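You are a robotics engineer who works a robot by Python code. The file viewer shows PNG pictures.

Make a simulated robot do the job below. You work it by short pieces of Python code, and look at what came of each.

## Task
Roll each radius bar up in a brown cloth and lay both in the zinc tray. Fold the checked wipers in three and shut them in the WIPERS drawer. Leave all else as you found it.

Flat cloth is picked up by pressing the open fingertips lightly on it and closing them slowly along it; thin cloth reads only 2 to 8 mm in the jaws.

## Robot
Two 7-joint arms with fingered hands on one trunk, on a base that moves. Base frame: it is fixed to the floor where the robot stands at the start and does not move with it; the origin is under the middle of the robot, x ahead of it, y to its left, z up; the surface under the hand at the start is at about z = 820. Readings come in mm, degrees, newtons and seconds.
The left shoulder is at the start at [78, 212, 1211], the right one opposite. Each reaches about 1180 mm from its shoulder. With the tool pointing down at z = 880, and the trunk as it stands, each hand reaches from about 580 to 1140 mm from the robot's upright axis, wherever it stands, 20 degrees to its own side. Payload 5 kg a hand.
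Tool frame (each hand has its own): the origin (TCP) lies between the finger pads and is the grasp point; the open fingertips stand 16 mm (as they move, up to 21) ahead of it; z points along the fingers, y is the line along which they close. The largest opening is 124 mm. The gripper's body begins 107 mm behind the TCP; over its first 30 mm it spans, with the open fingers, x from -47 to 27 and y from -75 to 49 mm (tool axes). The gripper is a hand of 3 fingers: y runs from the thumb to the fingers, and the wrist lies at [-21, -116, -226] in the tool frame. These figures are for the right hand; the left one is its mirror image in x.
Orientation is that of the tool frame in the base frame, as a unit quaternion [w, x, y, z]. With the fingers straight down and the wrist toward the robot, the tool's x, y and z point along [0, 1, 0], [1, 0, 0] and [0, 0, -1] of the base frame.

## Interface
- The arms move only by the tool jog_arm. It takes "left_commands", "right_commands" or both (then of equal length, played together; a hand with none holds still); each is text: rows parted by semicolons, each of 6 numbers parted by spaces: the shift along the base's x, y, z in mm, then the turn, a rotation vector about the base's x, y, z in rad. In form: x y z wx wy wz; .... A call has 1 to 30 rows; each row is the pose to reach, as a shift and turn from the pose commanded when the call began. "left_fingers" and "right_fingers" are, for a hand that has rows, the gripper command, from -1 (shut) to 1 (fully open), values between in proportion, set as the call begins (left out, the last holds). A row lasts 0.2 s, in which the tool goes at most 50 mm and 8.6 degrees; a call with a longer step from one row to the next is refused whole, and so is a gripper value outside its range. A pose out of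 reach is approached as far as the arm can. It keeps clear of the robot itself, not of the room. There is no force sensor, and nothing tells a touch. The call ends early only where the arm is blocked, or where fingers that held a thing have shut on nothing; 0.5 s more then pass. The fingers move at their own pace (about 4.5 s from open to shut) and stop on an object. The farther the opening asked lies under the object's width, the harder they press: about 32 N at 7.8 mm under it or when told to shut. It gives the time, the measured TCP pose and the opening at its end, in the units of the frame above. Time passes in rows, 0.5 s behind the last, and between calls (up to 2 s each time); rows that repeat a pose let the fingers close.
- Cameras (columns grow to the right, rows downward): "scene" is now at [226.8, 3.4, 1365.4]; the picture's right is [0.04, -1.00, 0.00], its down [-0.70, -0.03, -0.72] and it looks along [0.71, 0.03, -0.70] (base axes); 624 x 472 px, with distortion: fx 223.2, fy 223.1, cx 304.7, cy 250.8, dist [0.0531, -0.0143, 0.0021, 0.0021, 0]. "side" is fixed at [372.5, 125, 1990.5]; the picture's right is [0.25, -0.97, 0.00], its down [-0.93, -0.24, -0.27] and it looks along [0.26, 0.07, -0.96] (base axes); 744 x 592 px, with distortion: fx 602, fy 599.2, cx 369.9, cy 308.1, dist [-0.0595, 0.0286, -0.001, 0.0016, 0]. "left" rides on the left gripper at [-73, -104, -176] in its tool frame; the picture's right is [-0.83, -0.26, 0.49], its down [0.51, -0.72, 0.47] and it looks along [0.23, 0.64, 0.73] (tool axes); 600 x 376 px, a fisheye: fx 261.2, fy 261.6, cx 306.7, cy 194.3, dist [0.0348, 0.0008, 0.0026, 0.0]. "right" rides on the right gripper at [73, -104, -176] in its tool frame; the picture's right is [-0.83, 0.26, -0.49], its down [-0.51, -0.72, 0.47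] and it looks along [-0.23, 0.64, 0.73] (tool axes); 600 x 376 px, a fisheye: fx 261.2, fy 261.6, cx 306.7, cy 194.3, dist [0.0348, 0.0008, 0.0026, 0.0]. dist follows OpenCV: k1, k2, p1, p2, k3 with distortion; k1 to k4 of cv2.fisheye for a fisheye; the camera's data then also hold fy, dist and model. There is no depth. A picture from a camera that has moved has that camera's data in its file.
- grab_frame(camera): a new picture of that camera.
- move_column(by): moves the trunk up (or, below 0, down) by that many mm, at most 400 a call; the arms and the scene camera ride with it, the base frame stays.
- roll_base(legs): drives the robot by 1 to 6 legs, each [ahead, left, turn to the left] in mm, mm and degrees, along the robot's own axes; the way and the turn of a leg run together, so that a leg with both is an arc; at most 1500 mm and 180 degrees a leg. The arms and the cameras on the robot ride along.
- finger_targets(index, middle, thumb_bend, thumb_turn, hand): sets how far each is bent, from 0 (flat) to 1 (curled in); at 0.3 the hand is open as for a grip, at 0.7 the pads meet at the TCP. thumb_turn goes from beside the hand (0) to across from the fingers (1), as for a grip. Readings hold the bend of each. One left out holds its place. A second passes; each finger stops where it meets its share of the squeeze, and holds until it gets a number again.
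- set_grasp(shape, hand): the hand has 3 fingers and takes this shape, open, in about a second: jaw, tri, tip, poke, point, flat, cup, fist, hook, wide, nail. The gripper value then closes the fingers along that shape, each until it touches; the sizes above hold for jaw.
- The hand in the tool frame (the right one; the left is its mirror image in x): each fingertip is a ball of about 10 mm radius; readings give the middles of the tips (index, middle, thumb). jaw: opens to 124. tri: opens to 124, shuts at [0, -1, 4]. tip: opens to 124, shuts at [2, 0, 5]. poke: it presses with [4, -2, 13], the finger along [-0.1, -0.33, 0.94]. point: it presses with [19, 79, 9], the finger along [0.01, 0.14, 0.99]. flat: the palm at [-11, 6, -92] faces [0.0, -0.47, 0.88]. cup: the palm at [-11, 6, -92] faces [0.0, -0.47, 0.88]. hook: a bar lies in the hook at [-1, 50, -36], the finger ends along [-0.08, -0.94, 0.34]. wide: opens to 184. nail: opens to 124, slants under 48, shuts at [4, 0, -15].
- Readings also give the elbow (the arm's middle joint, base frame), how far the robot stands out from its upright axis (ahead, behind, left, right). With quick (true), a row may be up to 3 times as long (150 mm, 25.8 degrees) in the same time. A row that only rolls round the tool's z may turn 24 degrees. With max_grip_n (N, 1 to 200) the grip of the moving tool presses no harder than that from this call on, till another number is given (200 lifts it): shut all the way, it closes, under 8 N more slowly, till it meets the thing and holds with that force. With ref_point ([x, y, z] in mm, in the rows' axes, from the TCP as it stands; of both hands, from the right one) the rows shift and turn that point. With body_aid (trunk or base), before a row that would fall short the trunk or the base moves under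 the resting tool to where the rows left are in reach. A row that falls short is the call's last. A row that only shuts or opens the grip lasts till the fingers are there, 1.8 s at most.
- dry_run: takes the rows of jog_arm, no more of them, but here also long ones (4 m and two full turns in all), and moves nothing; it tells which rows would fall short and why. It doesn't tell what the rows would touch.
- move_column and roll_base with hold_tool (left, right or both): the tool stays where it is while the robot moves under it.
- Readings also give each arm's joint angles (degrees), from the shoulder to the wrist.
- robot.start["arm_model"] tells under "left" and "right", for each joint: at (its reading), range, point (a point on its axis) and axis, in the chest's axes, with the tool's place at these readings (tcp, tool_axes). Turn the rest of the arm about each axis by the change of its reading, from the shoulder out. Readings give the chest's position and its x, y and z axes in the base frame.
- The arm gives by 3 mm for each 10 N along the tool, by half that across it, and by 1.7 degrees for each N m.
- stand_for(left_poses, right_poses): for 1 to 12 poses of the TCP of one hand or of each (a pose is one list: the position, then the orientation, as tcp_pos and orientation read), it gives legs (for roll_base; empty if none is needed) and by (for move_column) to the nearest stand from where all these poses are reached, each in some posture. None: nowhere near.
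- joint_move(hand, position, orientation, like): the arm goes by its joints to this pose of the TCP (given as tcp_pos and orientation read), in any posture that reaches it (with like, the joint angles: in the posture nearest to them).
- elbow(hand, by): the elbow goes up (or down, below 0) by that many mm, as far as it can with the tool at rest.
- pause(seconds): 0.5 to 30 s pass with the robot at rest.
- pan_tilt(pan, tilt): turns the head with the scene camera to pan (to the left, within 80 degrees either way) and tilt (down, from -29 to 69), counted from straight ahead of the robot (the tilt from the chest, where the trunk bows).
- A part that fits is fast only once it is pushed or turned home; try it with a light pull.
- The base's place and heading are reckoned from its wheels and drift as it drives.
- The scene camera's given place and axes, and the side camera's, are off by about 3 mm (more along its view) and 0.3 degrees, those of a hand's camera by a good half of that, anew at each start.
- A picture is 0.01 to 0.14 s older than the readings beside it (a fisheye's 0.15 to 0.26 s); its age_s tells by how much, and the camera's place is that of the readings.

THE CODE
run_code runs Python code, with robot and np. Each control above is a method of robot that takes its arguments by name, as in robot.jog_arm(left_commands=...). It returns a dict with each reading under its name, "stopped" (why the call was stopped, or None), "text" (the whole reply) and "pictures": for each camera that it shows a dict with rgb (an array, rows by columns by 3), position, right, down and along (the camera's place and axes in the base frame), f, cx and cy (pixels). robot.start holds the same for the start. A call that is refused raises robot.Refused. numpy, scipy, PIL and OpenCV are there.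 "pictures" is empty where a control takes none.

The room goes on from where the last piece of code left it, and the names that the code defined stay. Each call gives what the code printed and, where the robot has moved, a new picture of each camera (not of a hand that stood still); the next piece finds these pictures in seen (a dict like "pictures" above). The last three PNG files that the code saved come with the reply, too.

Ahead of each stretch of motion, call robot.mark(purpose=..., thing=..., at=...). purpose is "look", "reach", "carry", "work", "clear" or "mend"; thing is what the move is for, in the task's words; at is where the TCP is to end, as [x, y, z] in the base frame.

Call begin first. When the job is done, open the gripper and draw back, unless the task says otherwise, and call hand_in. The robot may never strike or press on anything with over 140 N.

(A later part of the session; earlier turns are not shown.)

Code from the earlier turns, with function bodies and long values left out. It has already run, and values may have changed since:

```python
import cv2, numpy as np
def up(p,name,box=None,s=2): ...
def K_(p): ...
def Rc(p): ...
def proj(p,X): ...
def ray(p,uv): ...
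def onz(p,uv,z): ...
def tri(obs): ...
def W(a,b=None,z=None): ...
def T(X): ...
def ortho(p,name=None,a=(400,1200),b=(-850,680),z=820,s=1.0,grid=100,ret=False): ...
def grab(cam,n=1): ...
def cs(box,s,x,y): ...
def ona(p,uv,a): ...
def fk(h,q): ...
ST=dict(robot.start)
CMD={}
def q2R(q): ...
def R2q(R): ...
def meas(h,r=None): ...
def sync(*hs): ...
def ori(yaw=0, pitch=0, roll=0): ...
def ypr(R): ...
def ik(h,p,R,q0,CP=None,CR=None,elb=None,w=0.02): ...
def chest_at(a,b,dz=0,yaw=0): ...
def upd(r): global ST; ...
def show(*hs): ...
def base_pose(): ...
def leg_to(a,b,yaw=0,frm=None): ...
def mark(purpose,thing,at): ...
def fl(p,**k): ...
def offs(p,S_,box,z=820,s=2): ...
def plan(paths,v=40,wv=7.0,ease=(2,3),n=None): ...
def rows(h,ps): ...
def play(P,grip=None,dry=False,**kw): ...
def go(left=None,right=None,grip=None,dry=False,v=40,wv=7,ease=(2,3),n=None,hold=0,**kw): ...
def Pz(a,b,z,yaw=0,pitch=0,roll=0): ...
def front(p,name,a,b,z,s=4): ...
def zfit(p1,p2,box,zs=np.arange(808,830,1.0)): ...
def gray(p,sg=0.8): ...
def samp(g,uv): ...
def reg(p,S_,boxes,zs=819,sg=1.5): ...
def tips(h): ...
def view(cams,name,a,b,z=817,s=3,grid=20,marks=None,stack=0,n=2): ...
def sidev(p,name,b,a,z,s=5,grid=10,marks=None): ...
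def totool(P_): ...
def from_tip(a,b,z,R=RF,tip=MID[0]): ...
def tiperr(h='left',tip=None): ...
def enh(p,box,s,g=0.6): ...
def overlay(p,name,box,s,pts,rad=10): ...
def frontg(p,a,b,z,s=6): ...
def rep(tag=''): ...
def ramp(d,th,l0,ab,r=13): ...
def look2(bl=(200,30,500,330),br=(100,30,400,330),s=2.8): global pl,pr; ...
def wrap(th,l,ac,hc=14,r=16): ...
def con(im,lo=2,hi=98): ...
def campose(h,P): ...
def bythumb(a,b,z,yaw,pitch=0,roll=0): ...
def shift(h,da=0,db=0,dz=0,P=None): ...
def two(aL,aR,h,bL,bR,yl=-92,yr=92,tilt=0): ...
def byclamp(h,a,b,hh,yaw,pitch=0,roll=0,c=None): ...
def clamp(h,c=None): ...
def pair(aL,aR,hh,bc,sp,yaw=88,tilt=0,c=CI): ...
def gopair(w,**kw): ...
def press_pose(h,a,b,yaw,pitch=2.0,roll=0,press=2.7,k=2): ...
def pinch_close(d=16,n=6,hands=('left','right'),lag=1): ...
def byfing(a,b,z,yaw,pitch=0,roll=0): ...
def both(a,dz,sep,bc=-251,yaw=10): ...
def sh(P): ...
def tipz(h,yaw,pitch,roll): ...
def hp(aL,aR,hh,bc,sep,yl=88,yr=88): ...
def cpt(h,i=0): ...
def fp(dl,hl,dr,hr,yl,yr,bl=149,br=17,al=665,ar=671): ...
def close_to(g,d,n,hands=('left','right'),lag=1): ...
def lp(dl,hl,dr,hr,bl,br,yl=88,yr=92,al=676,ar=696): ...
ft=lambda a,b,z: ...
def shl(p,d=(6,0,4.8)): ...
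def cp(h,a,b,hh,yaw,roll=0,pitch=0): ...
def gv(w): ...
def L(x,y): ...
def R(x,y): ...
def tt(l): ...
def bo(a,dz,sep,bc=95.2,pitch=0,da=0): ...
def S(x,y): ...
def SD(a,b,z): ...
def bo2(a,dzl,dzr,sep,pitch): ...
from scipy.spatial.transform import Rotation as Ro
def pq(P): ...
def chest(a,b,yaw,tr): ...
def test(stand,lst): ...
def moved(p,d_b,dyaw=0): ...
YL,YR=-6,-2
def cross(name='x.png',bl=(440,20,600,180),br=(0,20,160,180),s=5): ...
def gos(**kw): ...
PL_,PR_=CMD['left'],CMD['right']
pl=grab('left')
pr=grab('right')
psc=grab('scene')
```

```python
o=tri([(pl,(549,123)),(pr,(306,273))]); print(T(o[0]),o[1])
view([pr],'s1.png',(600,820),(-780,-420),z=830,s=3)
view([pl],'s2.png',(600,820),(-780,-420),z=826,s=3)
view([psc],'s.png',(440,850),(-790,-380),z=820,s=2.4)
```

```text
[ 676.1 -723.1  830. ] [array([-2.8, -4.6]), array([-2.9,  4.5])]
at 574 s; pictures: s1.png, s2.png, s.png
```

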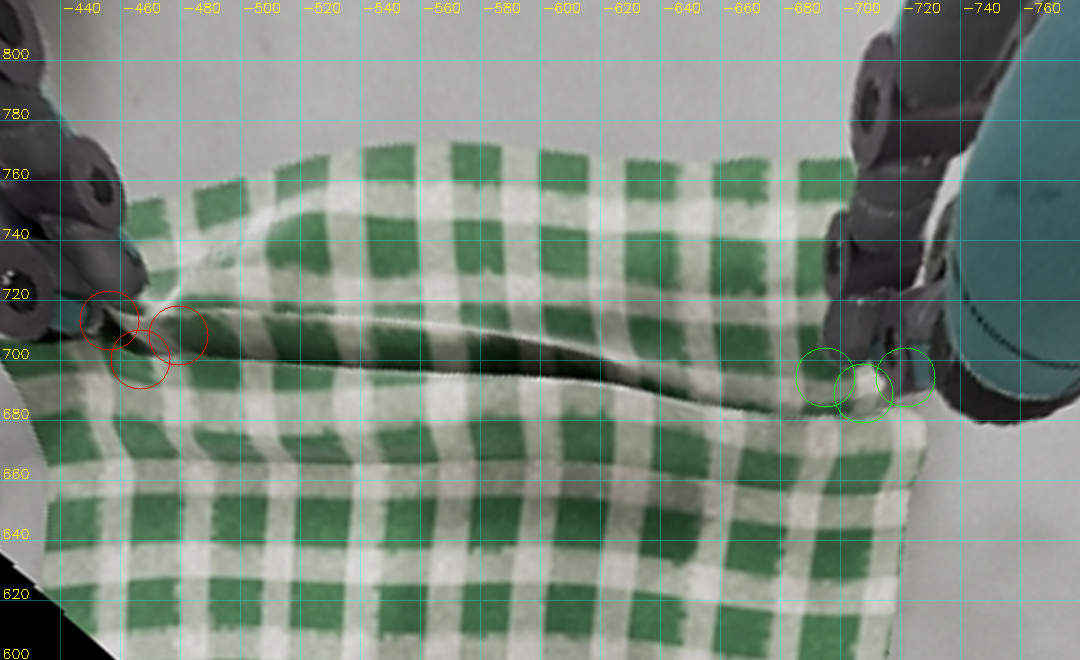

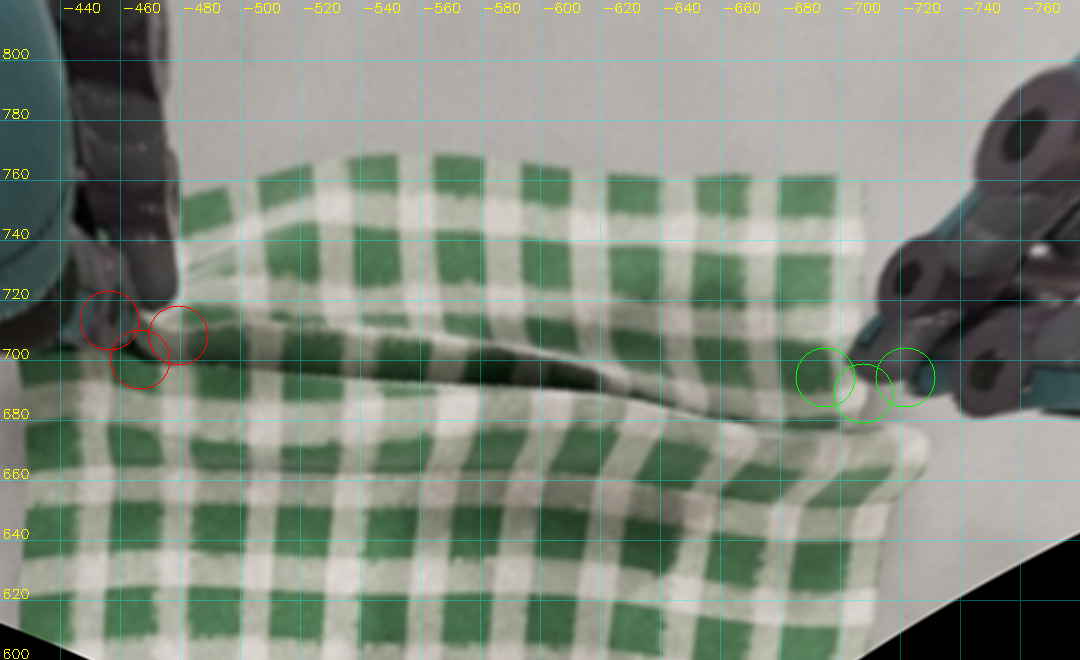

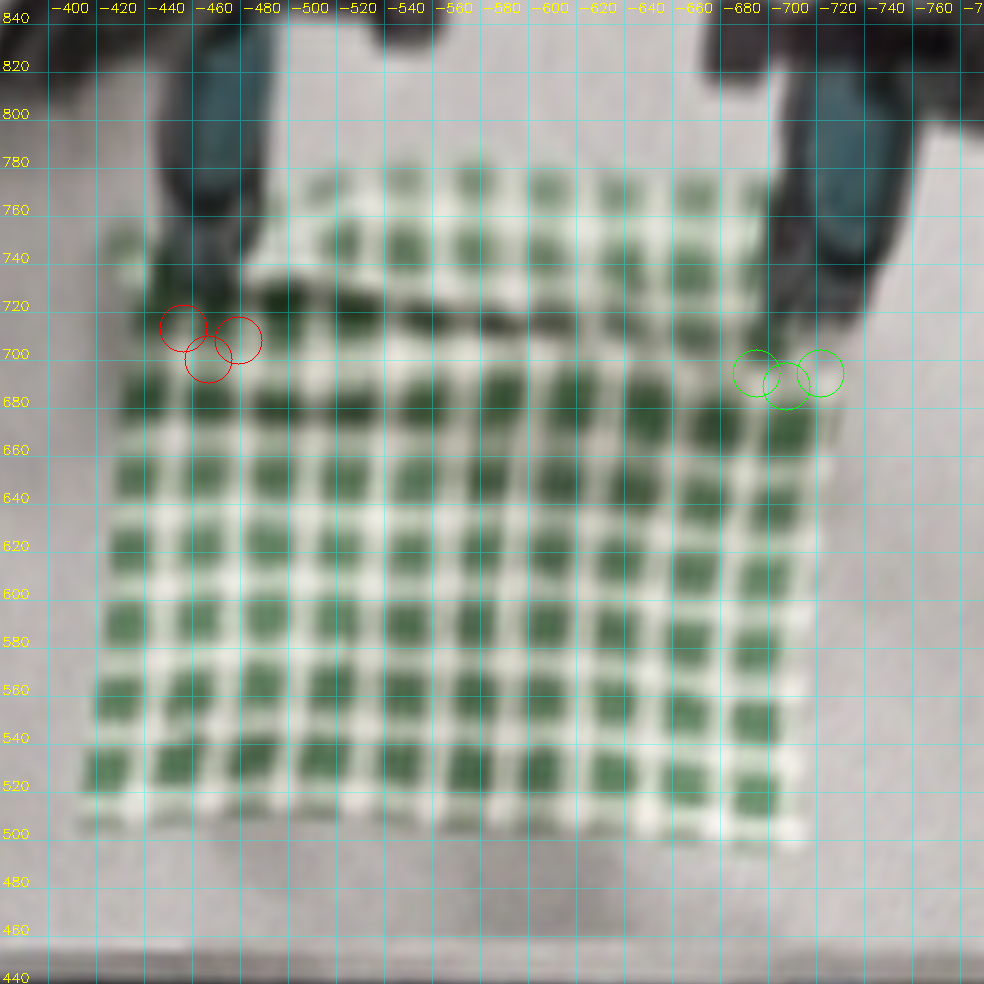

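```python
robot.mark(purpose='mend',thing='green checked wiper',at=[float(x) for x in W(675,-694,839)])
r=gos(left=[Pz(720,-472,850,YL,0,0),Pz(732,-472,839,YL,0,0)],right=[Pz(680,-699,866,YR,0,0),Pz(675,-695,860,YR,0,0)],grip={'right':36},n=5,ease=(1,2))
r=gos(left=[Pz(732,-472,841,YL,0,0),Pz(730,-472,845,YL,0,0),Pz(712,-472,866,YL,0,0)],right=[Pz(675,-695,855,YR,0,0),Pz(675,-695,846,YR,0,0),Pz(675,-695,838.5,YR,0,0)],grip={'left':36},n=9,ease=(3,2))
show('left','right')
pl=grab('left');pr=grab('right');psc=grab('scene')
cross(); look2((230,100,480,350),(120,100,370,350),3.2)
view([psc],'s.png',(440,850),(-790,-380),z=820,s=2.4)
```

```text
left T [ 712.3 -472.1  865. ] ypr [-6.   0.2 -0.2] err [ 0.3 -0.1 -1. ] w 35.5 bend [0.58, 0.58, 0.59, 1.0] q [ 74.  31. -75.  87.  33. -64.  58.] elb [ 327.  -90. 1132.]
right T [ 674.9 -695.2  838.1] ypr [-2.1  0.3  0.2] err [-0.1 -0.2 -0.4] w 35.5 bend [0.58, 0.58, 0.59, 1.0] q [ 52.  30. -44.  90.  23. -70.  39.] elb [ 179. -939. 1014.]
at 578 s; pictures: scene, right, left, side, x.png, h.png, s.png
```

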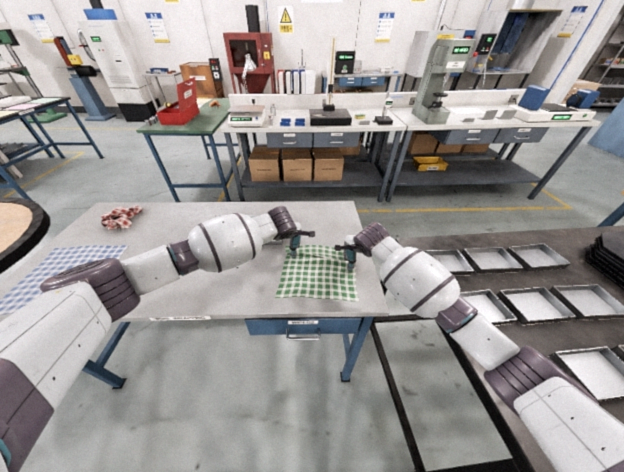

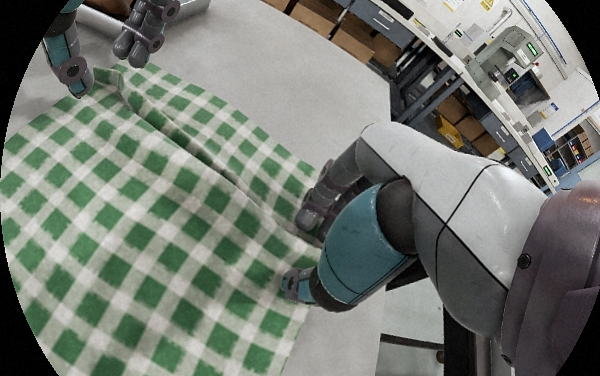

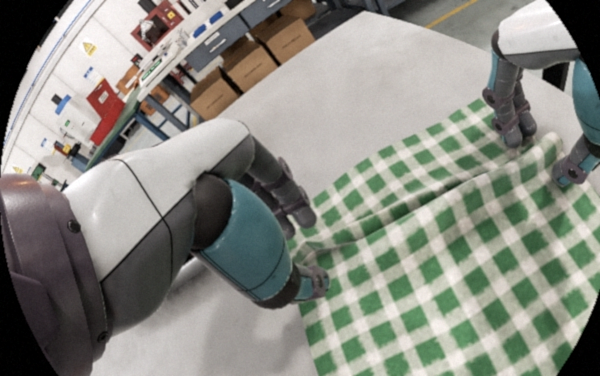

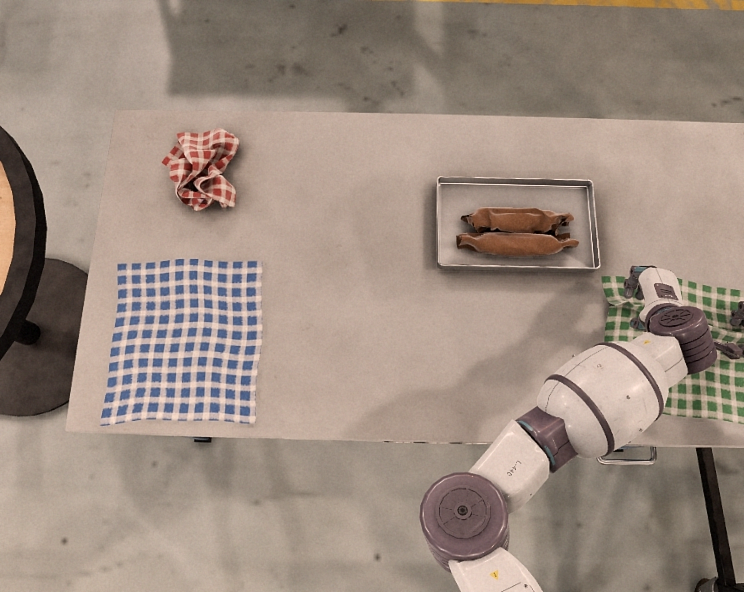

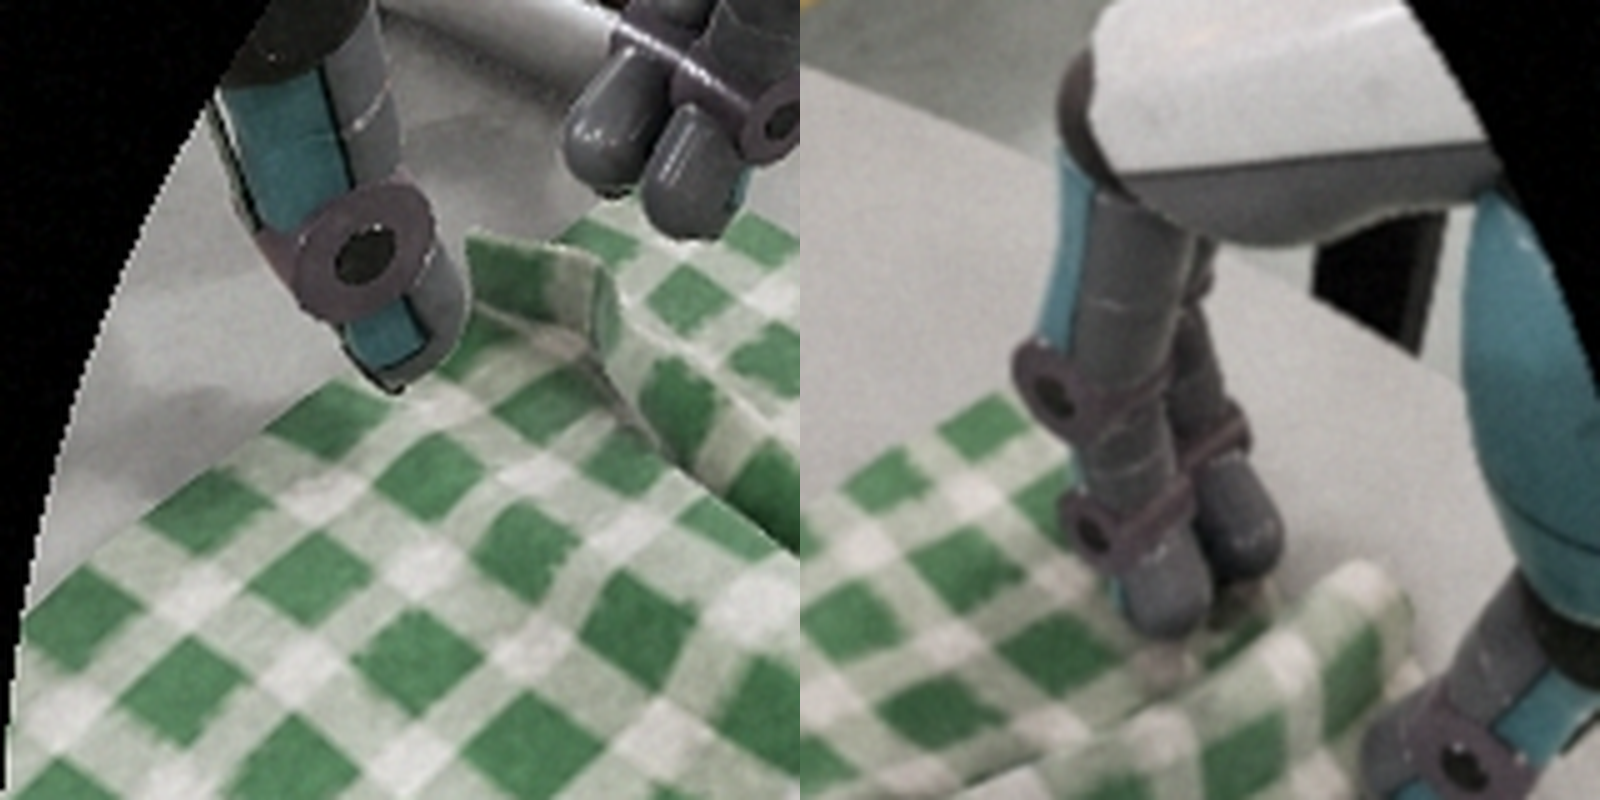

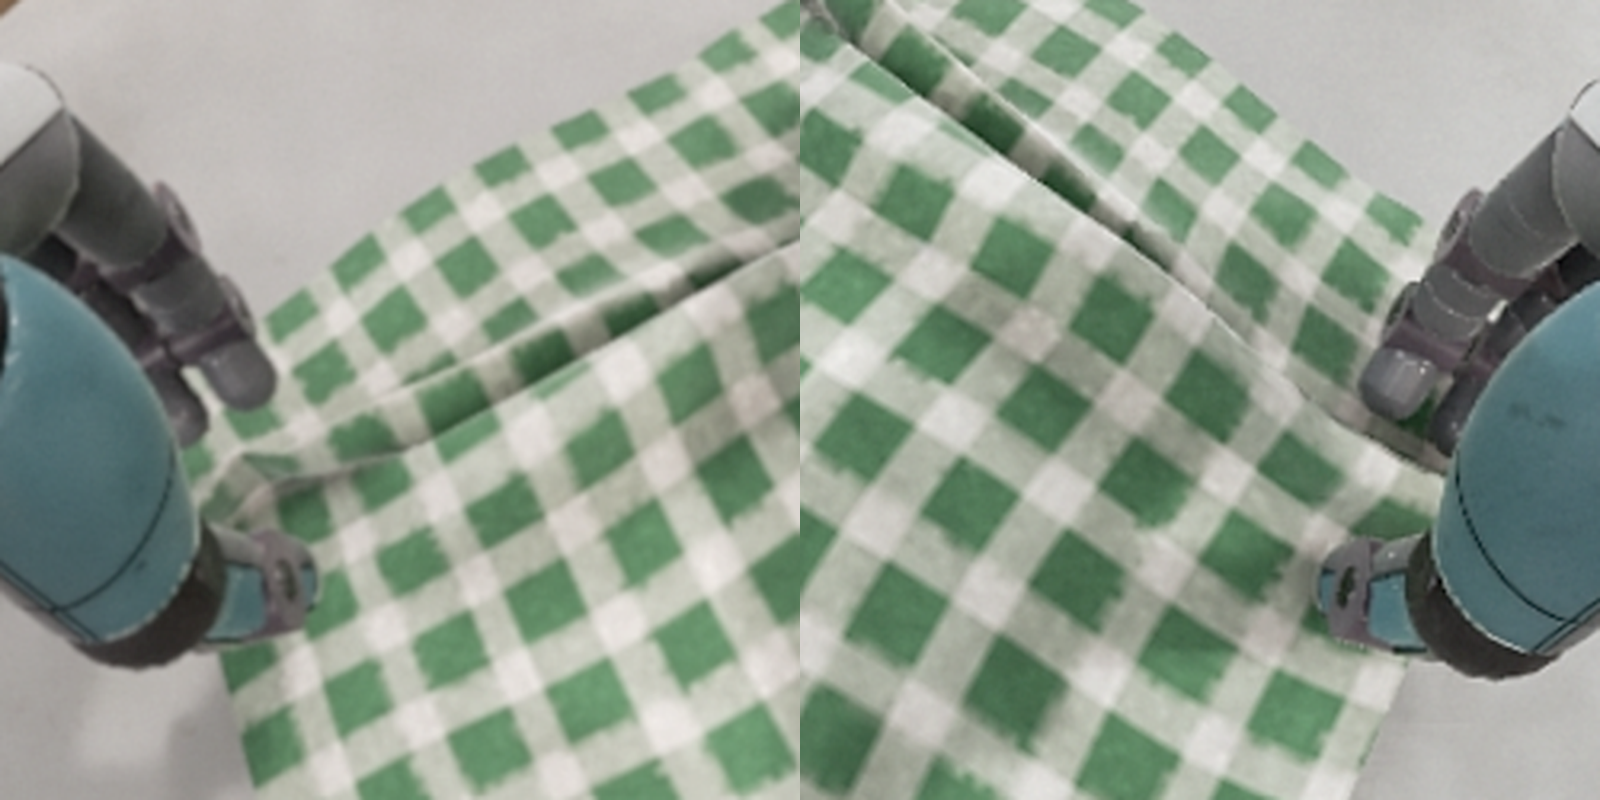

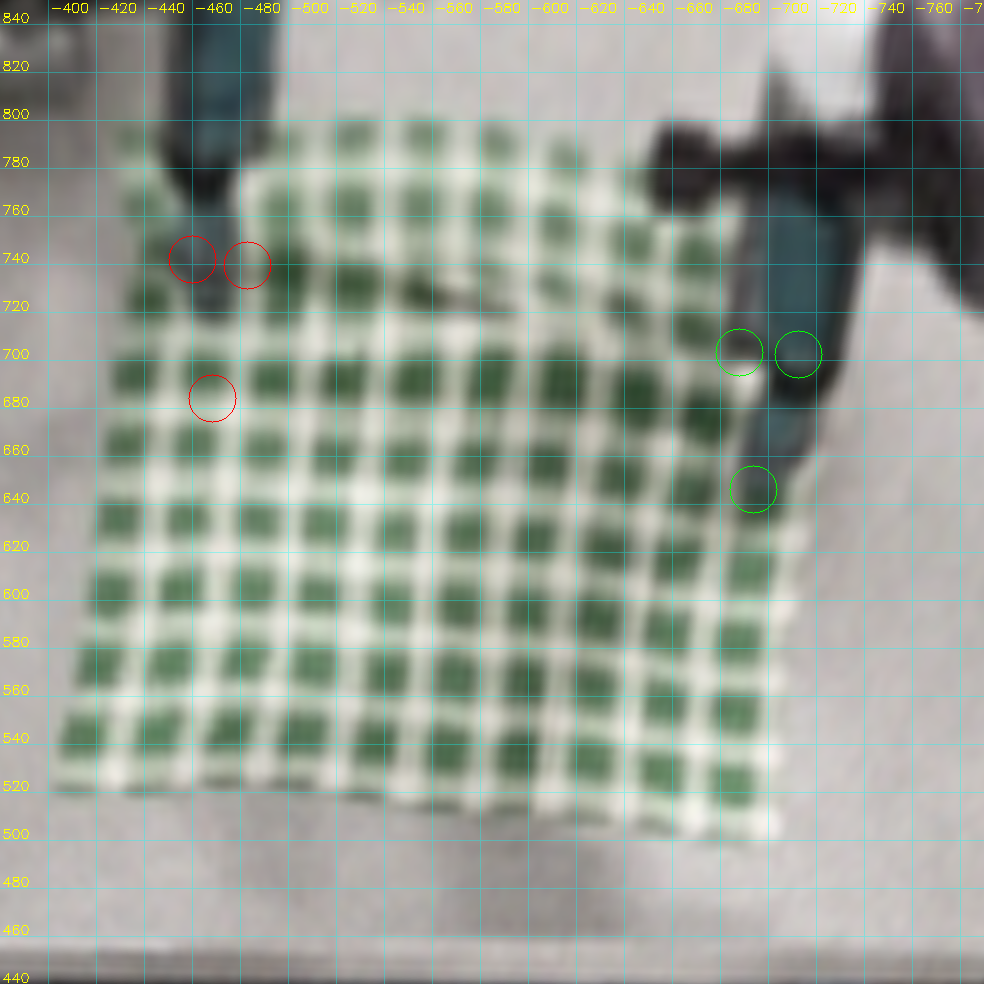

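```python
for l in [[(pl,(316,252)),(pr,(118,90))],[(pl,(305,242)),(pr,(119.6,72.4))],[(pl,(709/1.0*0+549+2,133)),(pr,(322,247))]]:
    o=tri(l); print(T(o[0]).round(1),o[1])
view([pl],'s2.png',(620,830),(-760,-400),z=829,s=3)
view([pr],'s1.png',(620,830),(-760,-400),z=834,s=3)
```

```text
[ 731.  -465.6  822.9] [array([-0.5, -3. ]), array([-2.6,  1.7])]
[ 733.8 -465.9  843.6] [array([-0.5, -2.4]), array([-2.1,  1.4])]
[ 666.  -695.3  859. ] [array([-0.4, -3.4]), array([-3.1,  2.1])]
at 578 s; pictures: s2.png, s1.png
```

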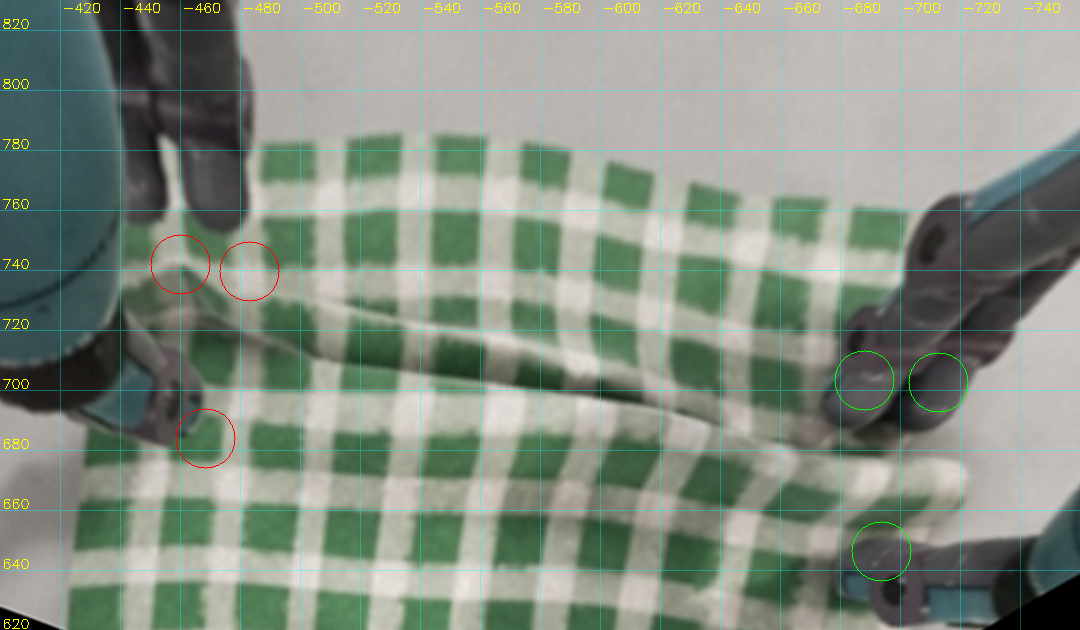

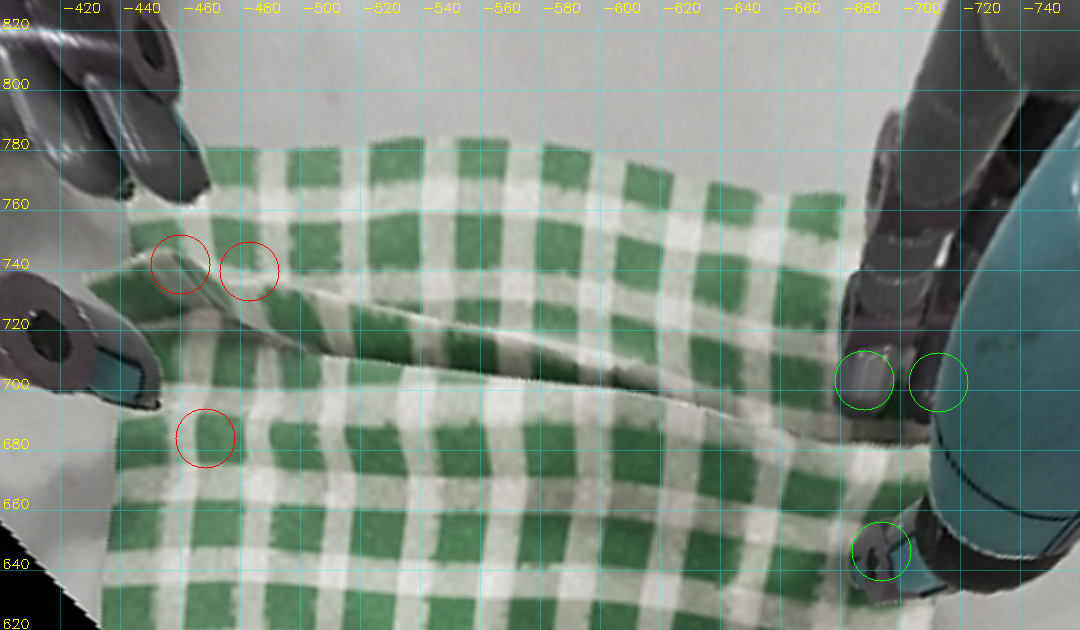

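```python
robot.mark(purpose='mend',thing='green checked wiper',at=[float(x) for x in W(758,-466,829)])
r=gos(left=[Pz(730,-467,858,YL,-0.5,0),Pz(734,-466,843,YL,-0.7,0),Pz(734,-466,828.5,YL,-0.7,0)],right=[Pz(675,-692,841,YR,-0.5,0),Pz(676,-686,840,YR,-0.7,0),Pz(676,-686,833.4,YR,-0.7,0)],n=6,ease=(1,3))
show('left','right')
r=gos(left=[Pz(757,-468.4,828.5,YL,-0.7,0)],right=[Pz(701,-687,833.4,YR,-0.7,0)],grip={'left':84,'right':88},n=9,ease=(1,1))
show('left','right')
pl=grab('left');pr=grab('right');psc=grab('scene')
cross()
view([psc],'s.png',(440,850),(-790,-380),z=820,s=2.4)
```

```text
left T [ 734.5 -465.4  830.4] ypr [-6.  -0.3 -0.2] err [0.5 0.6 1.9] w 35.8 bend [0.58, 0.58, 0.58, 1.0] q [ 74.  29. -76.  80.  34. -60.  56.] elb [ 331. -106. 1124.]
right T [ 676.4 -685.8  836.5] ypr [-2.1 -0.4  0.1] err [0.4 0.2 3.1] w 35.8 bend [0.58, 0.59, 0.59, 1.0] q [ 53.  29. -45.  90.  23. -70.  39.] elb [ 187. -934. 1016.]
left T [ 756.5 -468.3  830.1] ypr [-6.  -0.1 -0.1] err [-0.5  0.1  1.6] w 85.4 bend [0.43, 0.42, 0.43, 0.99] q [ 74.  27. -75.  75.  35. -58.  54.] elb [ 338. -122. 1125.]
right T [ 701.4 -686.6  836.7] ypr [-2.1  0.   0.2] err [0.4 0.4 3.3] w 67.8 bend [0.49, 0.43, 0.5, 1.0] q [ 54.  27. -45.  85.  23. -68.  38.] elb [ 202. -922. 1021.]
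at 583 s; pictures: scene, right, left, side, x.png, s.png
```

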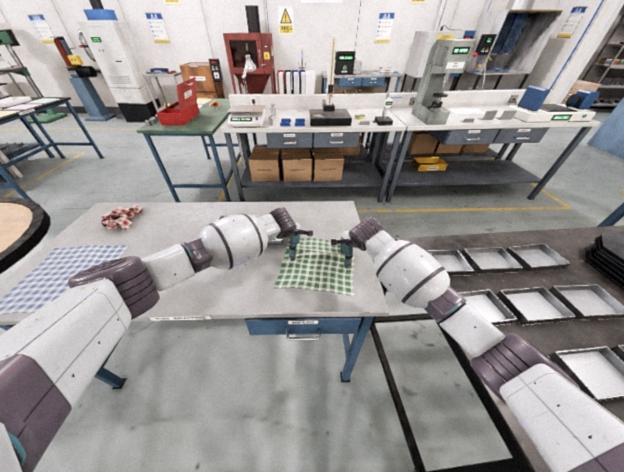

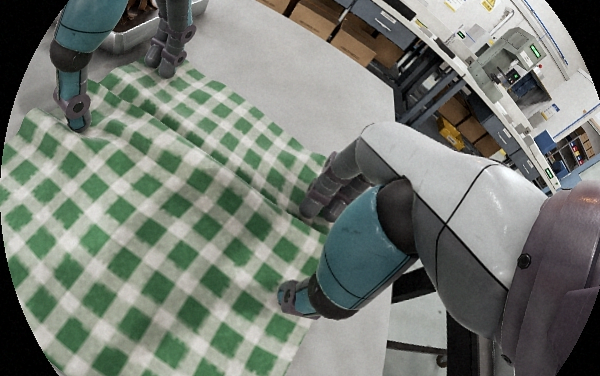

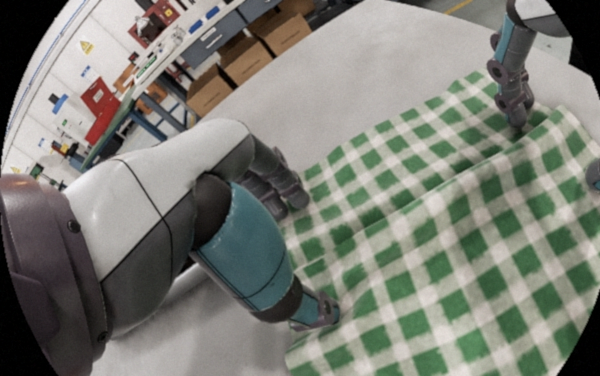

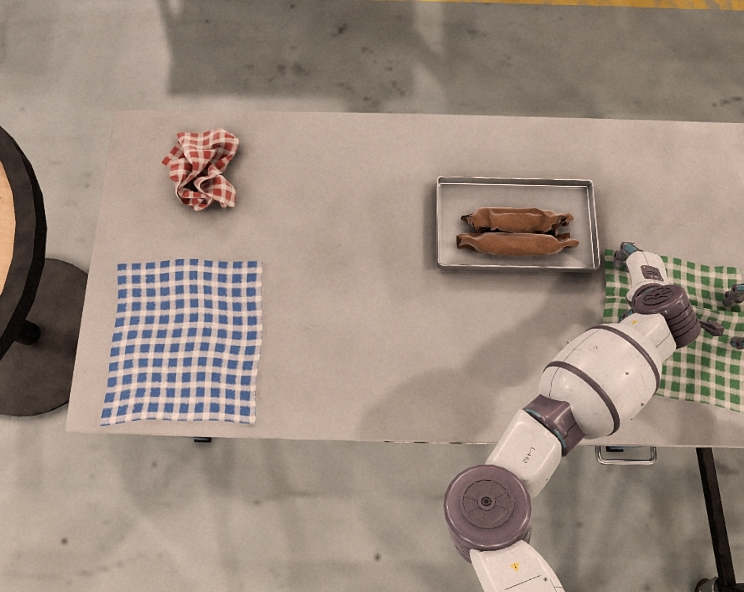

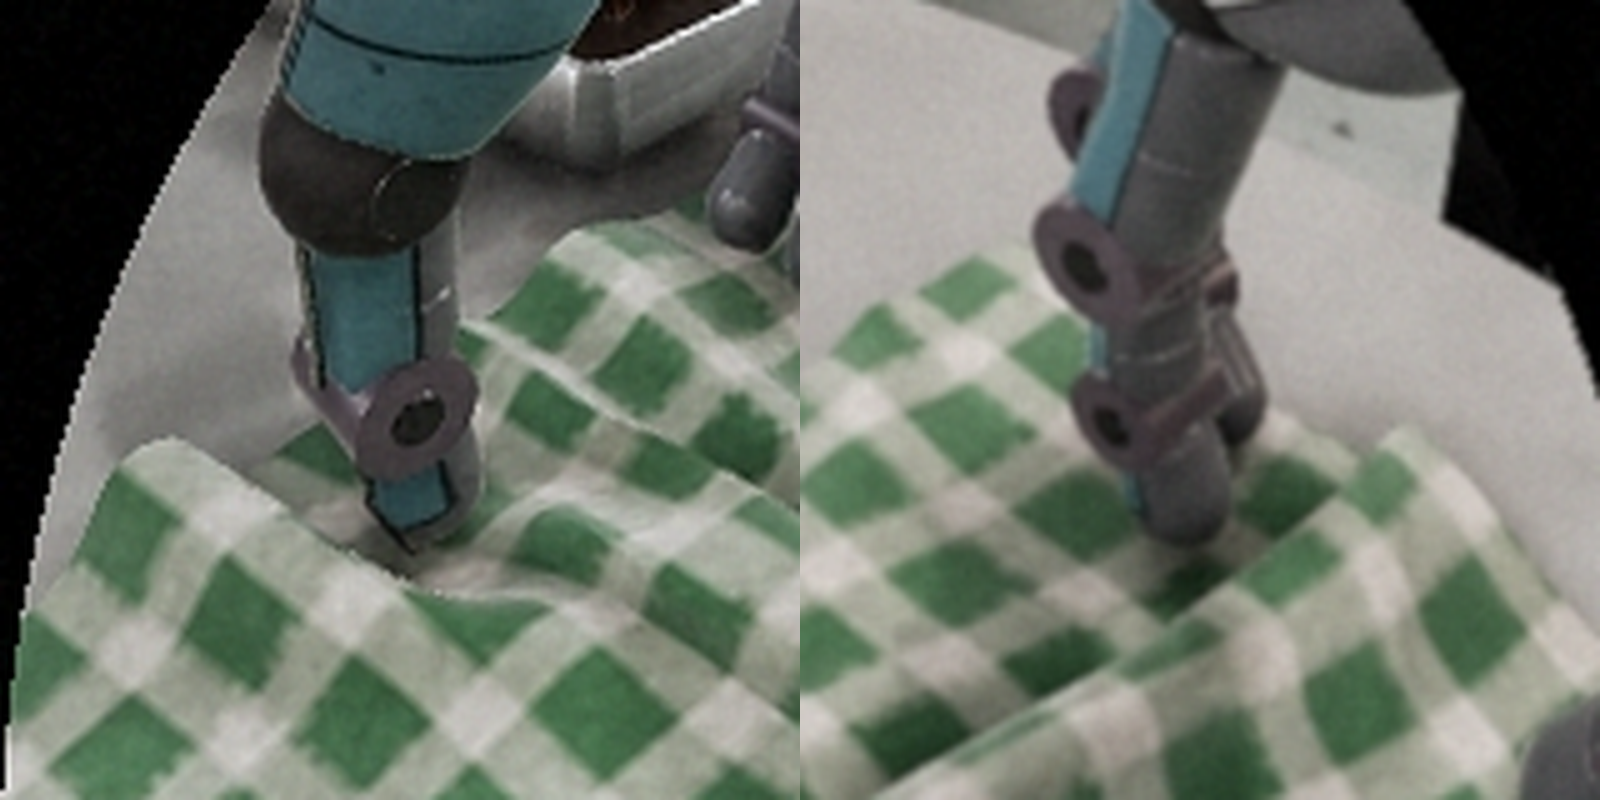

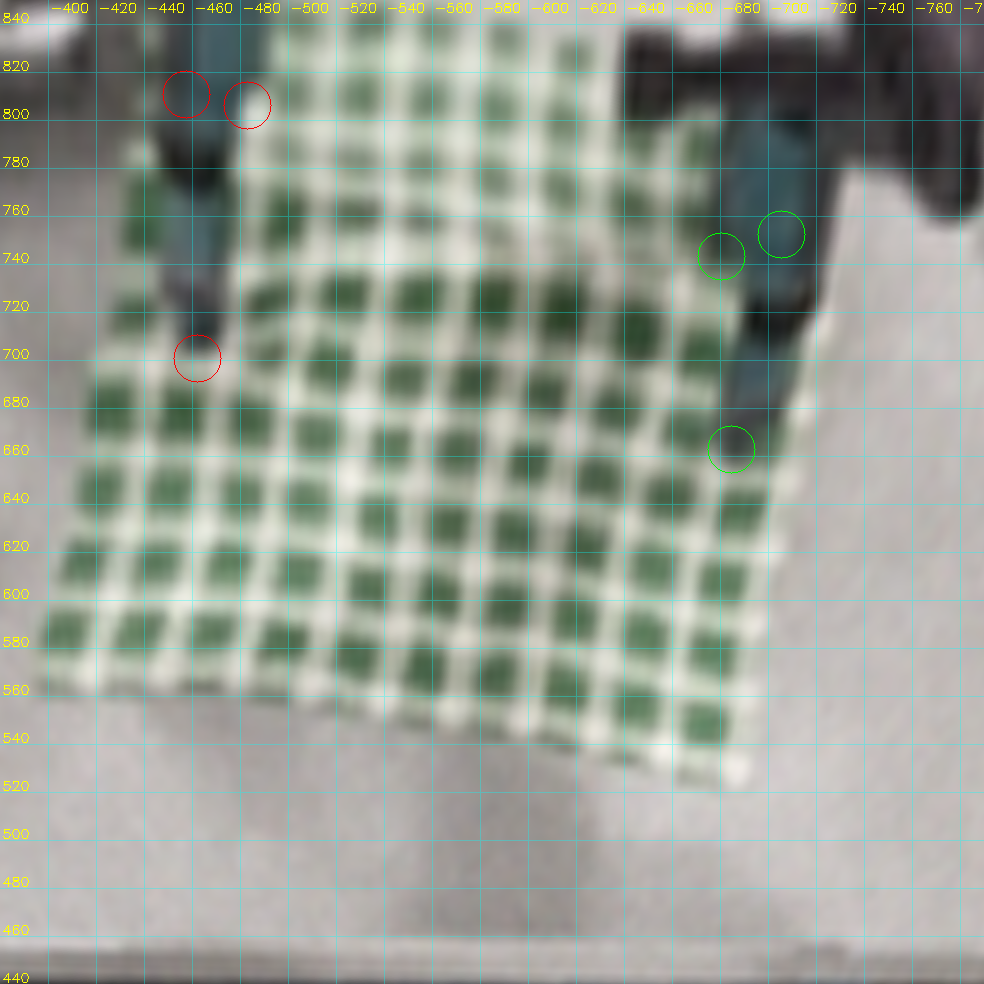

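```python
robot.mark(purpose='reach',thing='near edge of the green checked wiper',at=[float(x) for x in W(560,-425,835)])
r=gos(left=[Pz(755,-466,850,YL,-1,0),Pz(742,-450,885,-7,-3,0)],right=[Pz(702,-687,855,YR,-1,0),Pz(712,-686,890,-5,-3,0)],v=16,ease=(2,2))
r=gos(left=[CMD['left']],right=[CMD['right']],grip={'left':56,'right':56},n=1,ease=(1,1))
bp=base_pose()
leg=leg_to(-280,-470,bp[2]); print(leg)
r=robot.roll_base(legs=[[float(x) for x in leg]]); upd(r); sync('left','right')
print(r['stopped'],base_pose()); show('left','right')
pl=grab('left');pr=grab('right');ps=grab('side');psc=grab('scene')
view([pl],'s1.png',(420,700),(-760,-340),z=817.5,s=2.4)
view([pr],'s2.png',(420,700),(-760,-340),z=822.3,s=2.4)
view([psc],'s.png',(420,880),(-790,-330),z=820,s=2.2)
```

```text
[-178.76326868764062, 11.420853989782348, 0.0]
None (np.float64(-279.40253946335434), np.float64(-474.5097585312959), -3.9000000000000004)
left T [ 566.3 -430.4  883.2] ypr [-6.9 -3.3 -0.3] err [0. 0. 0.] w 56.3 bend [0.52, 0.52, 0.51, 1.0] q [ 77.  31. -74.  81.  41. -64.  51.] elb [ 163.  -74. 1151.]
right T [ 535.6 -666.5  888.1] ypr [-5.1 -2.9  0.2] err [0. 0. 0.] w 55.7 bend [0.52, 0.52, 0.52, 1.0] q [ 58.  26. -43.  86.  25. -76.  38.] elb [  49. -893. 1040.]
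at 589 s; pictures: scene, right, left, side, s1.png, s2.png, s.png
```

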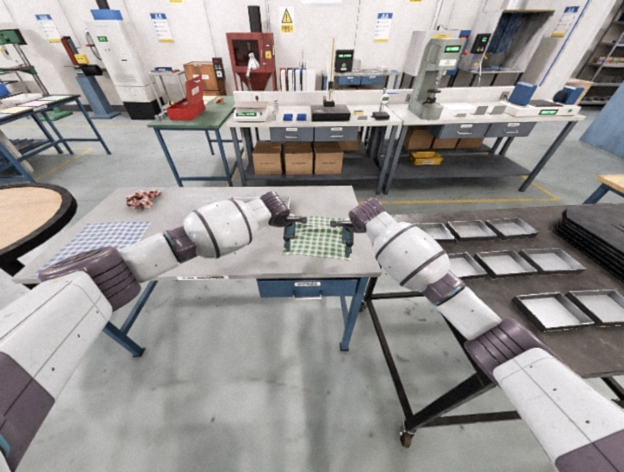

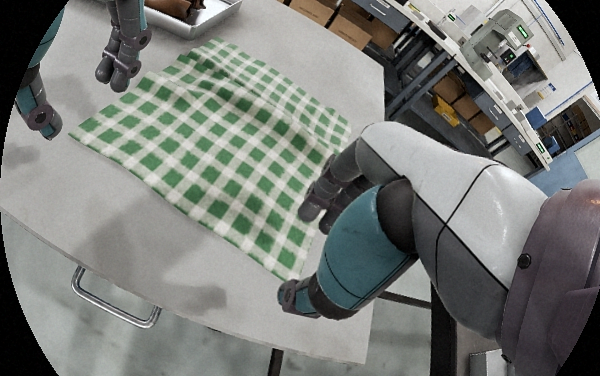

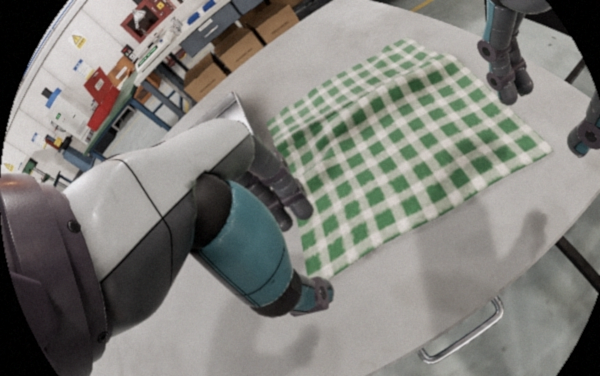

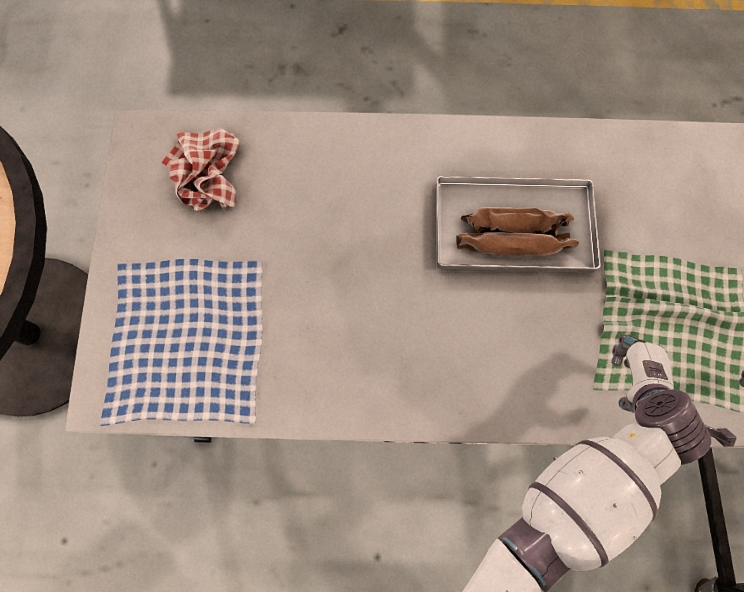

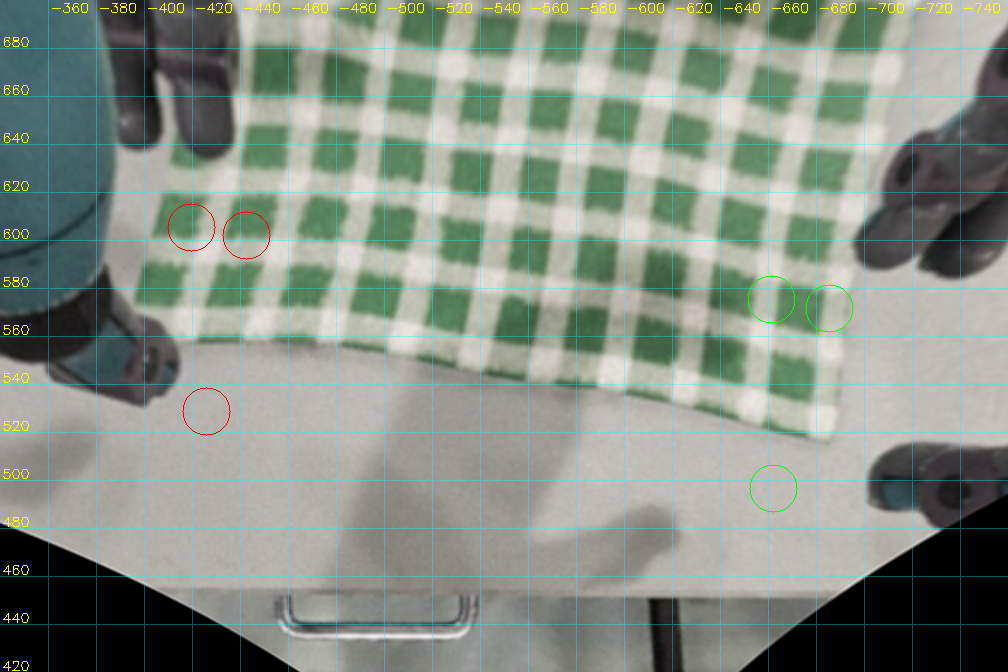

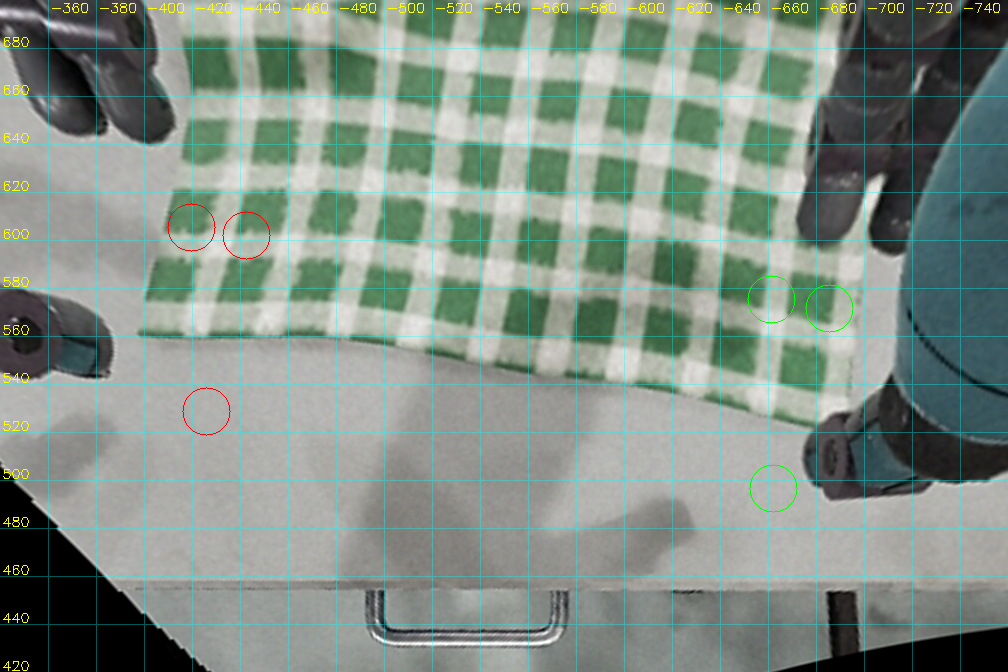

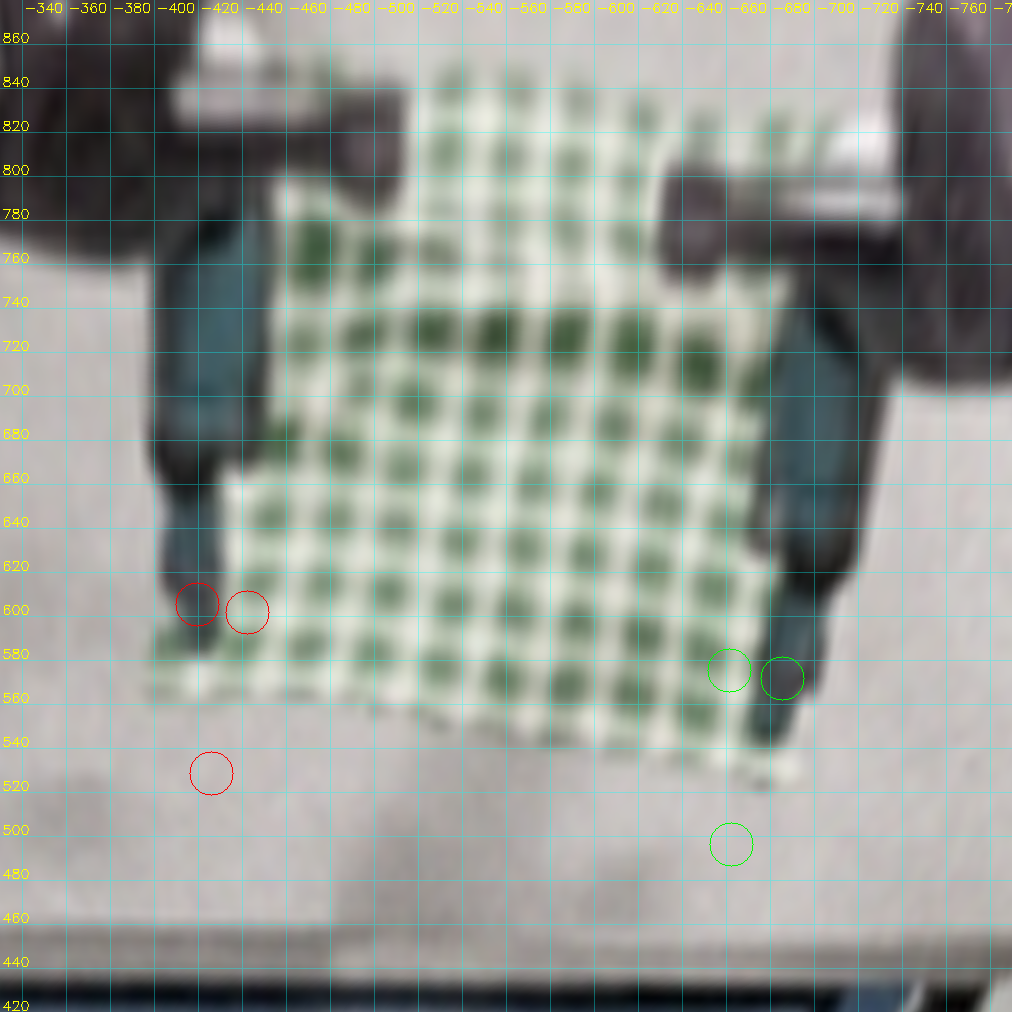

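```python
def Rm(R_): return R_.as_matrix() if isinstance(R_,Ro) else R_
def fpo(h,a,b,z,yaw,pitch,g=56):
    R_=ori(yaw,pitch,0); f=np.array([4. if h=='left' else -4.,g/2+9.3,4.6])
    return (W(a,b,z)-Rm(R_)@f,R_)
print(ST['left_fingertips'],ST['right_fingertips'])
HB=tri([(pl,(428,361)),(pr,(77,290))]); print(T(HB[0]),HB[1])
HB=tri([(pl,(500,315)),(pr,(146,325))]); print(T(HB[0]),HB[1])
ZL,ZR=823.6,829.0
pathL=[fpo('left',594,-430,850,-6,-3),fpo('left',594,-430,ZL,-6,-3),fpo('left',515,-385,ZL,-4,-3),fpo('left',487,-375,ZL,-4,24),fpo('left',460,-370,ZL,-4,48)]
pathR=[fpo('right',562,-663,855,-4,-3),fpo('right',562,-663,ZR,-4,-3),fpo('right',515,-621,ZR,0,-3),fpo('right',488,-610,ZR,2,24),fpo('right',461,-605,ZR,2,48)]
r_=go(left=pathL,right=pathR,dry=True)
CP,CR=chest(*base_pose(),120)
for h,pp in (('left',pathL),('right',pathR)):
    q=np.array(ST[h+'_joint angles'])
    for P in pp:
        q,e,pts=ik(h,P[0],P[1],q,CP,CR); print(h,q.round(0),round(float(e),1),T(pts[3]).round(0),T(pts[5]).round(0))
```

```text
[[-7.9, 37.0, 4.7], [15.1, 37.5, 4.6], [-0.3, -37.9, 3.2]] [[8.5, 39.2, 4.9], [-16.1, 37.8, 5.2], [0.5, -39.4, 3.9]]
[ 423.3 -437.6  636.8] [array([-0.5, -1.2]), array([-0.7,  1.1])]
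[ 423.7 -557.6  666.8] [array([-1. , -2.5]), array([-1.5,  2.2])]
DRY 14 every row is in reach
left fingertips at the last pose, as now bent (base frame): [[533.0, -269.0, 823.0], [530.0, -246.0, 824.0], [480.0, -269.0, 768.0]]
right fingertips at the last pose, as now bent (base frame): [[583.0, -474.0, 829.0], [588.0, -497.0, 829.0], [534.0, -495.0, 773.0]]
left [ 75.  31. -75.  82.  38. -63.  54.] 0.0 [ 160.  -72. 1138.] [ 456. -398. 1088.]
left [ 74.  31. -75.  80.  37. -61.  54.] 0.0 [ 157.  -78. 1127.] [ 456. -398. 1061.]
left [ 70.  40. -75.  95.  33. -65.  61.] 0.0 [ 112.   -8. 1125.] [ 376. -358. 1061.]
left [ 55.  45. -73. 106. -10. -58.  83.] 0.0 [  32.   29. 1069.] [ 255. -342.  972.]
left [ 47.  44. -77. 101. -52. -61. 109.] 0.0 [  -9.   26. 1032.] [ 188. -334.  864.]
right [ 57.  25. -44.  86.  24. -75.  38.] 0.0 [  42. -892. 1028.] [ 420. -671. 1093.]
right [ 55.  25. -45.  84.  23. -72.  38.] 0.0 [  37. -888. 1021.] [ 420. -671. 1067.]
right [ 52.  26. -46.  92.  22. -74.  40.] 0.0 [  17. -893. 1007.] [ 374. -638. 1067.]
right [ 36.  29. -44. 103.  -9. -52.  52.] 0.0 [ -93. -908.  949.] [ 255. -636.  977.]
right [ 23.  25. -39.  99. -58. -33.  84.] 0.0 [-181. -874.  907.] [ 188. -632.  869.]
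at 589 s; pictures: scene, side
```

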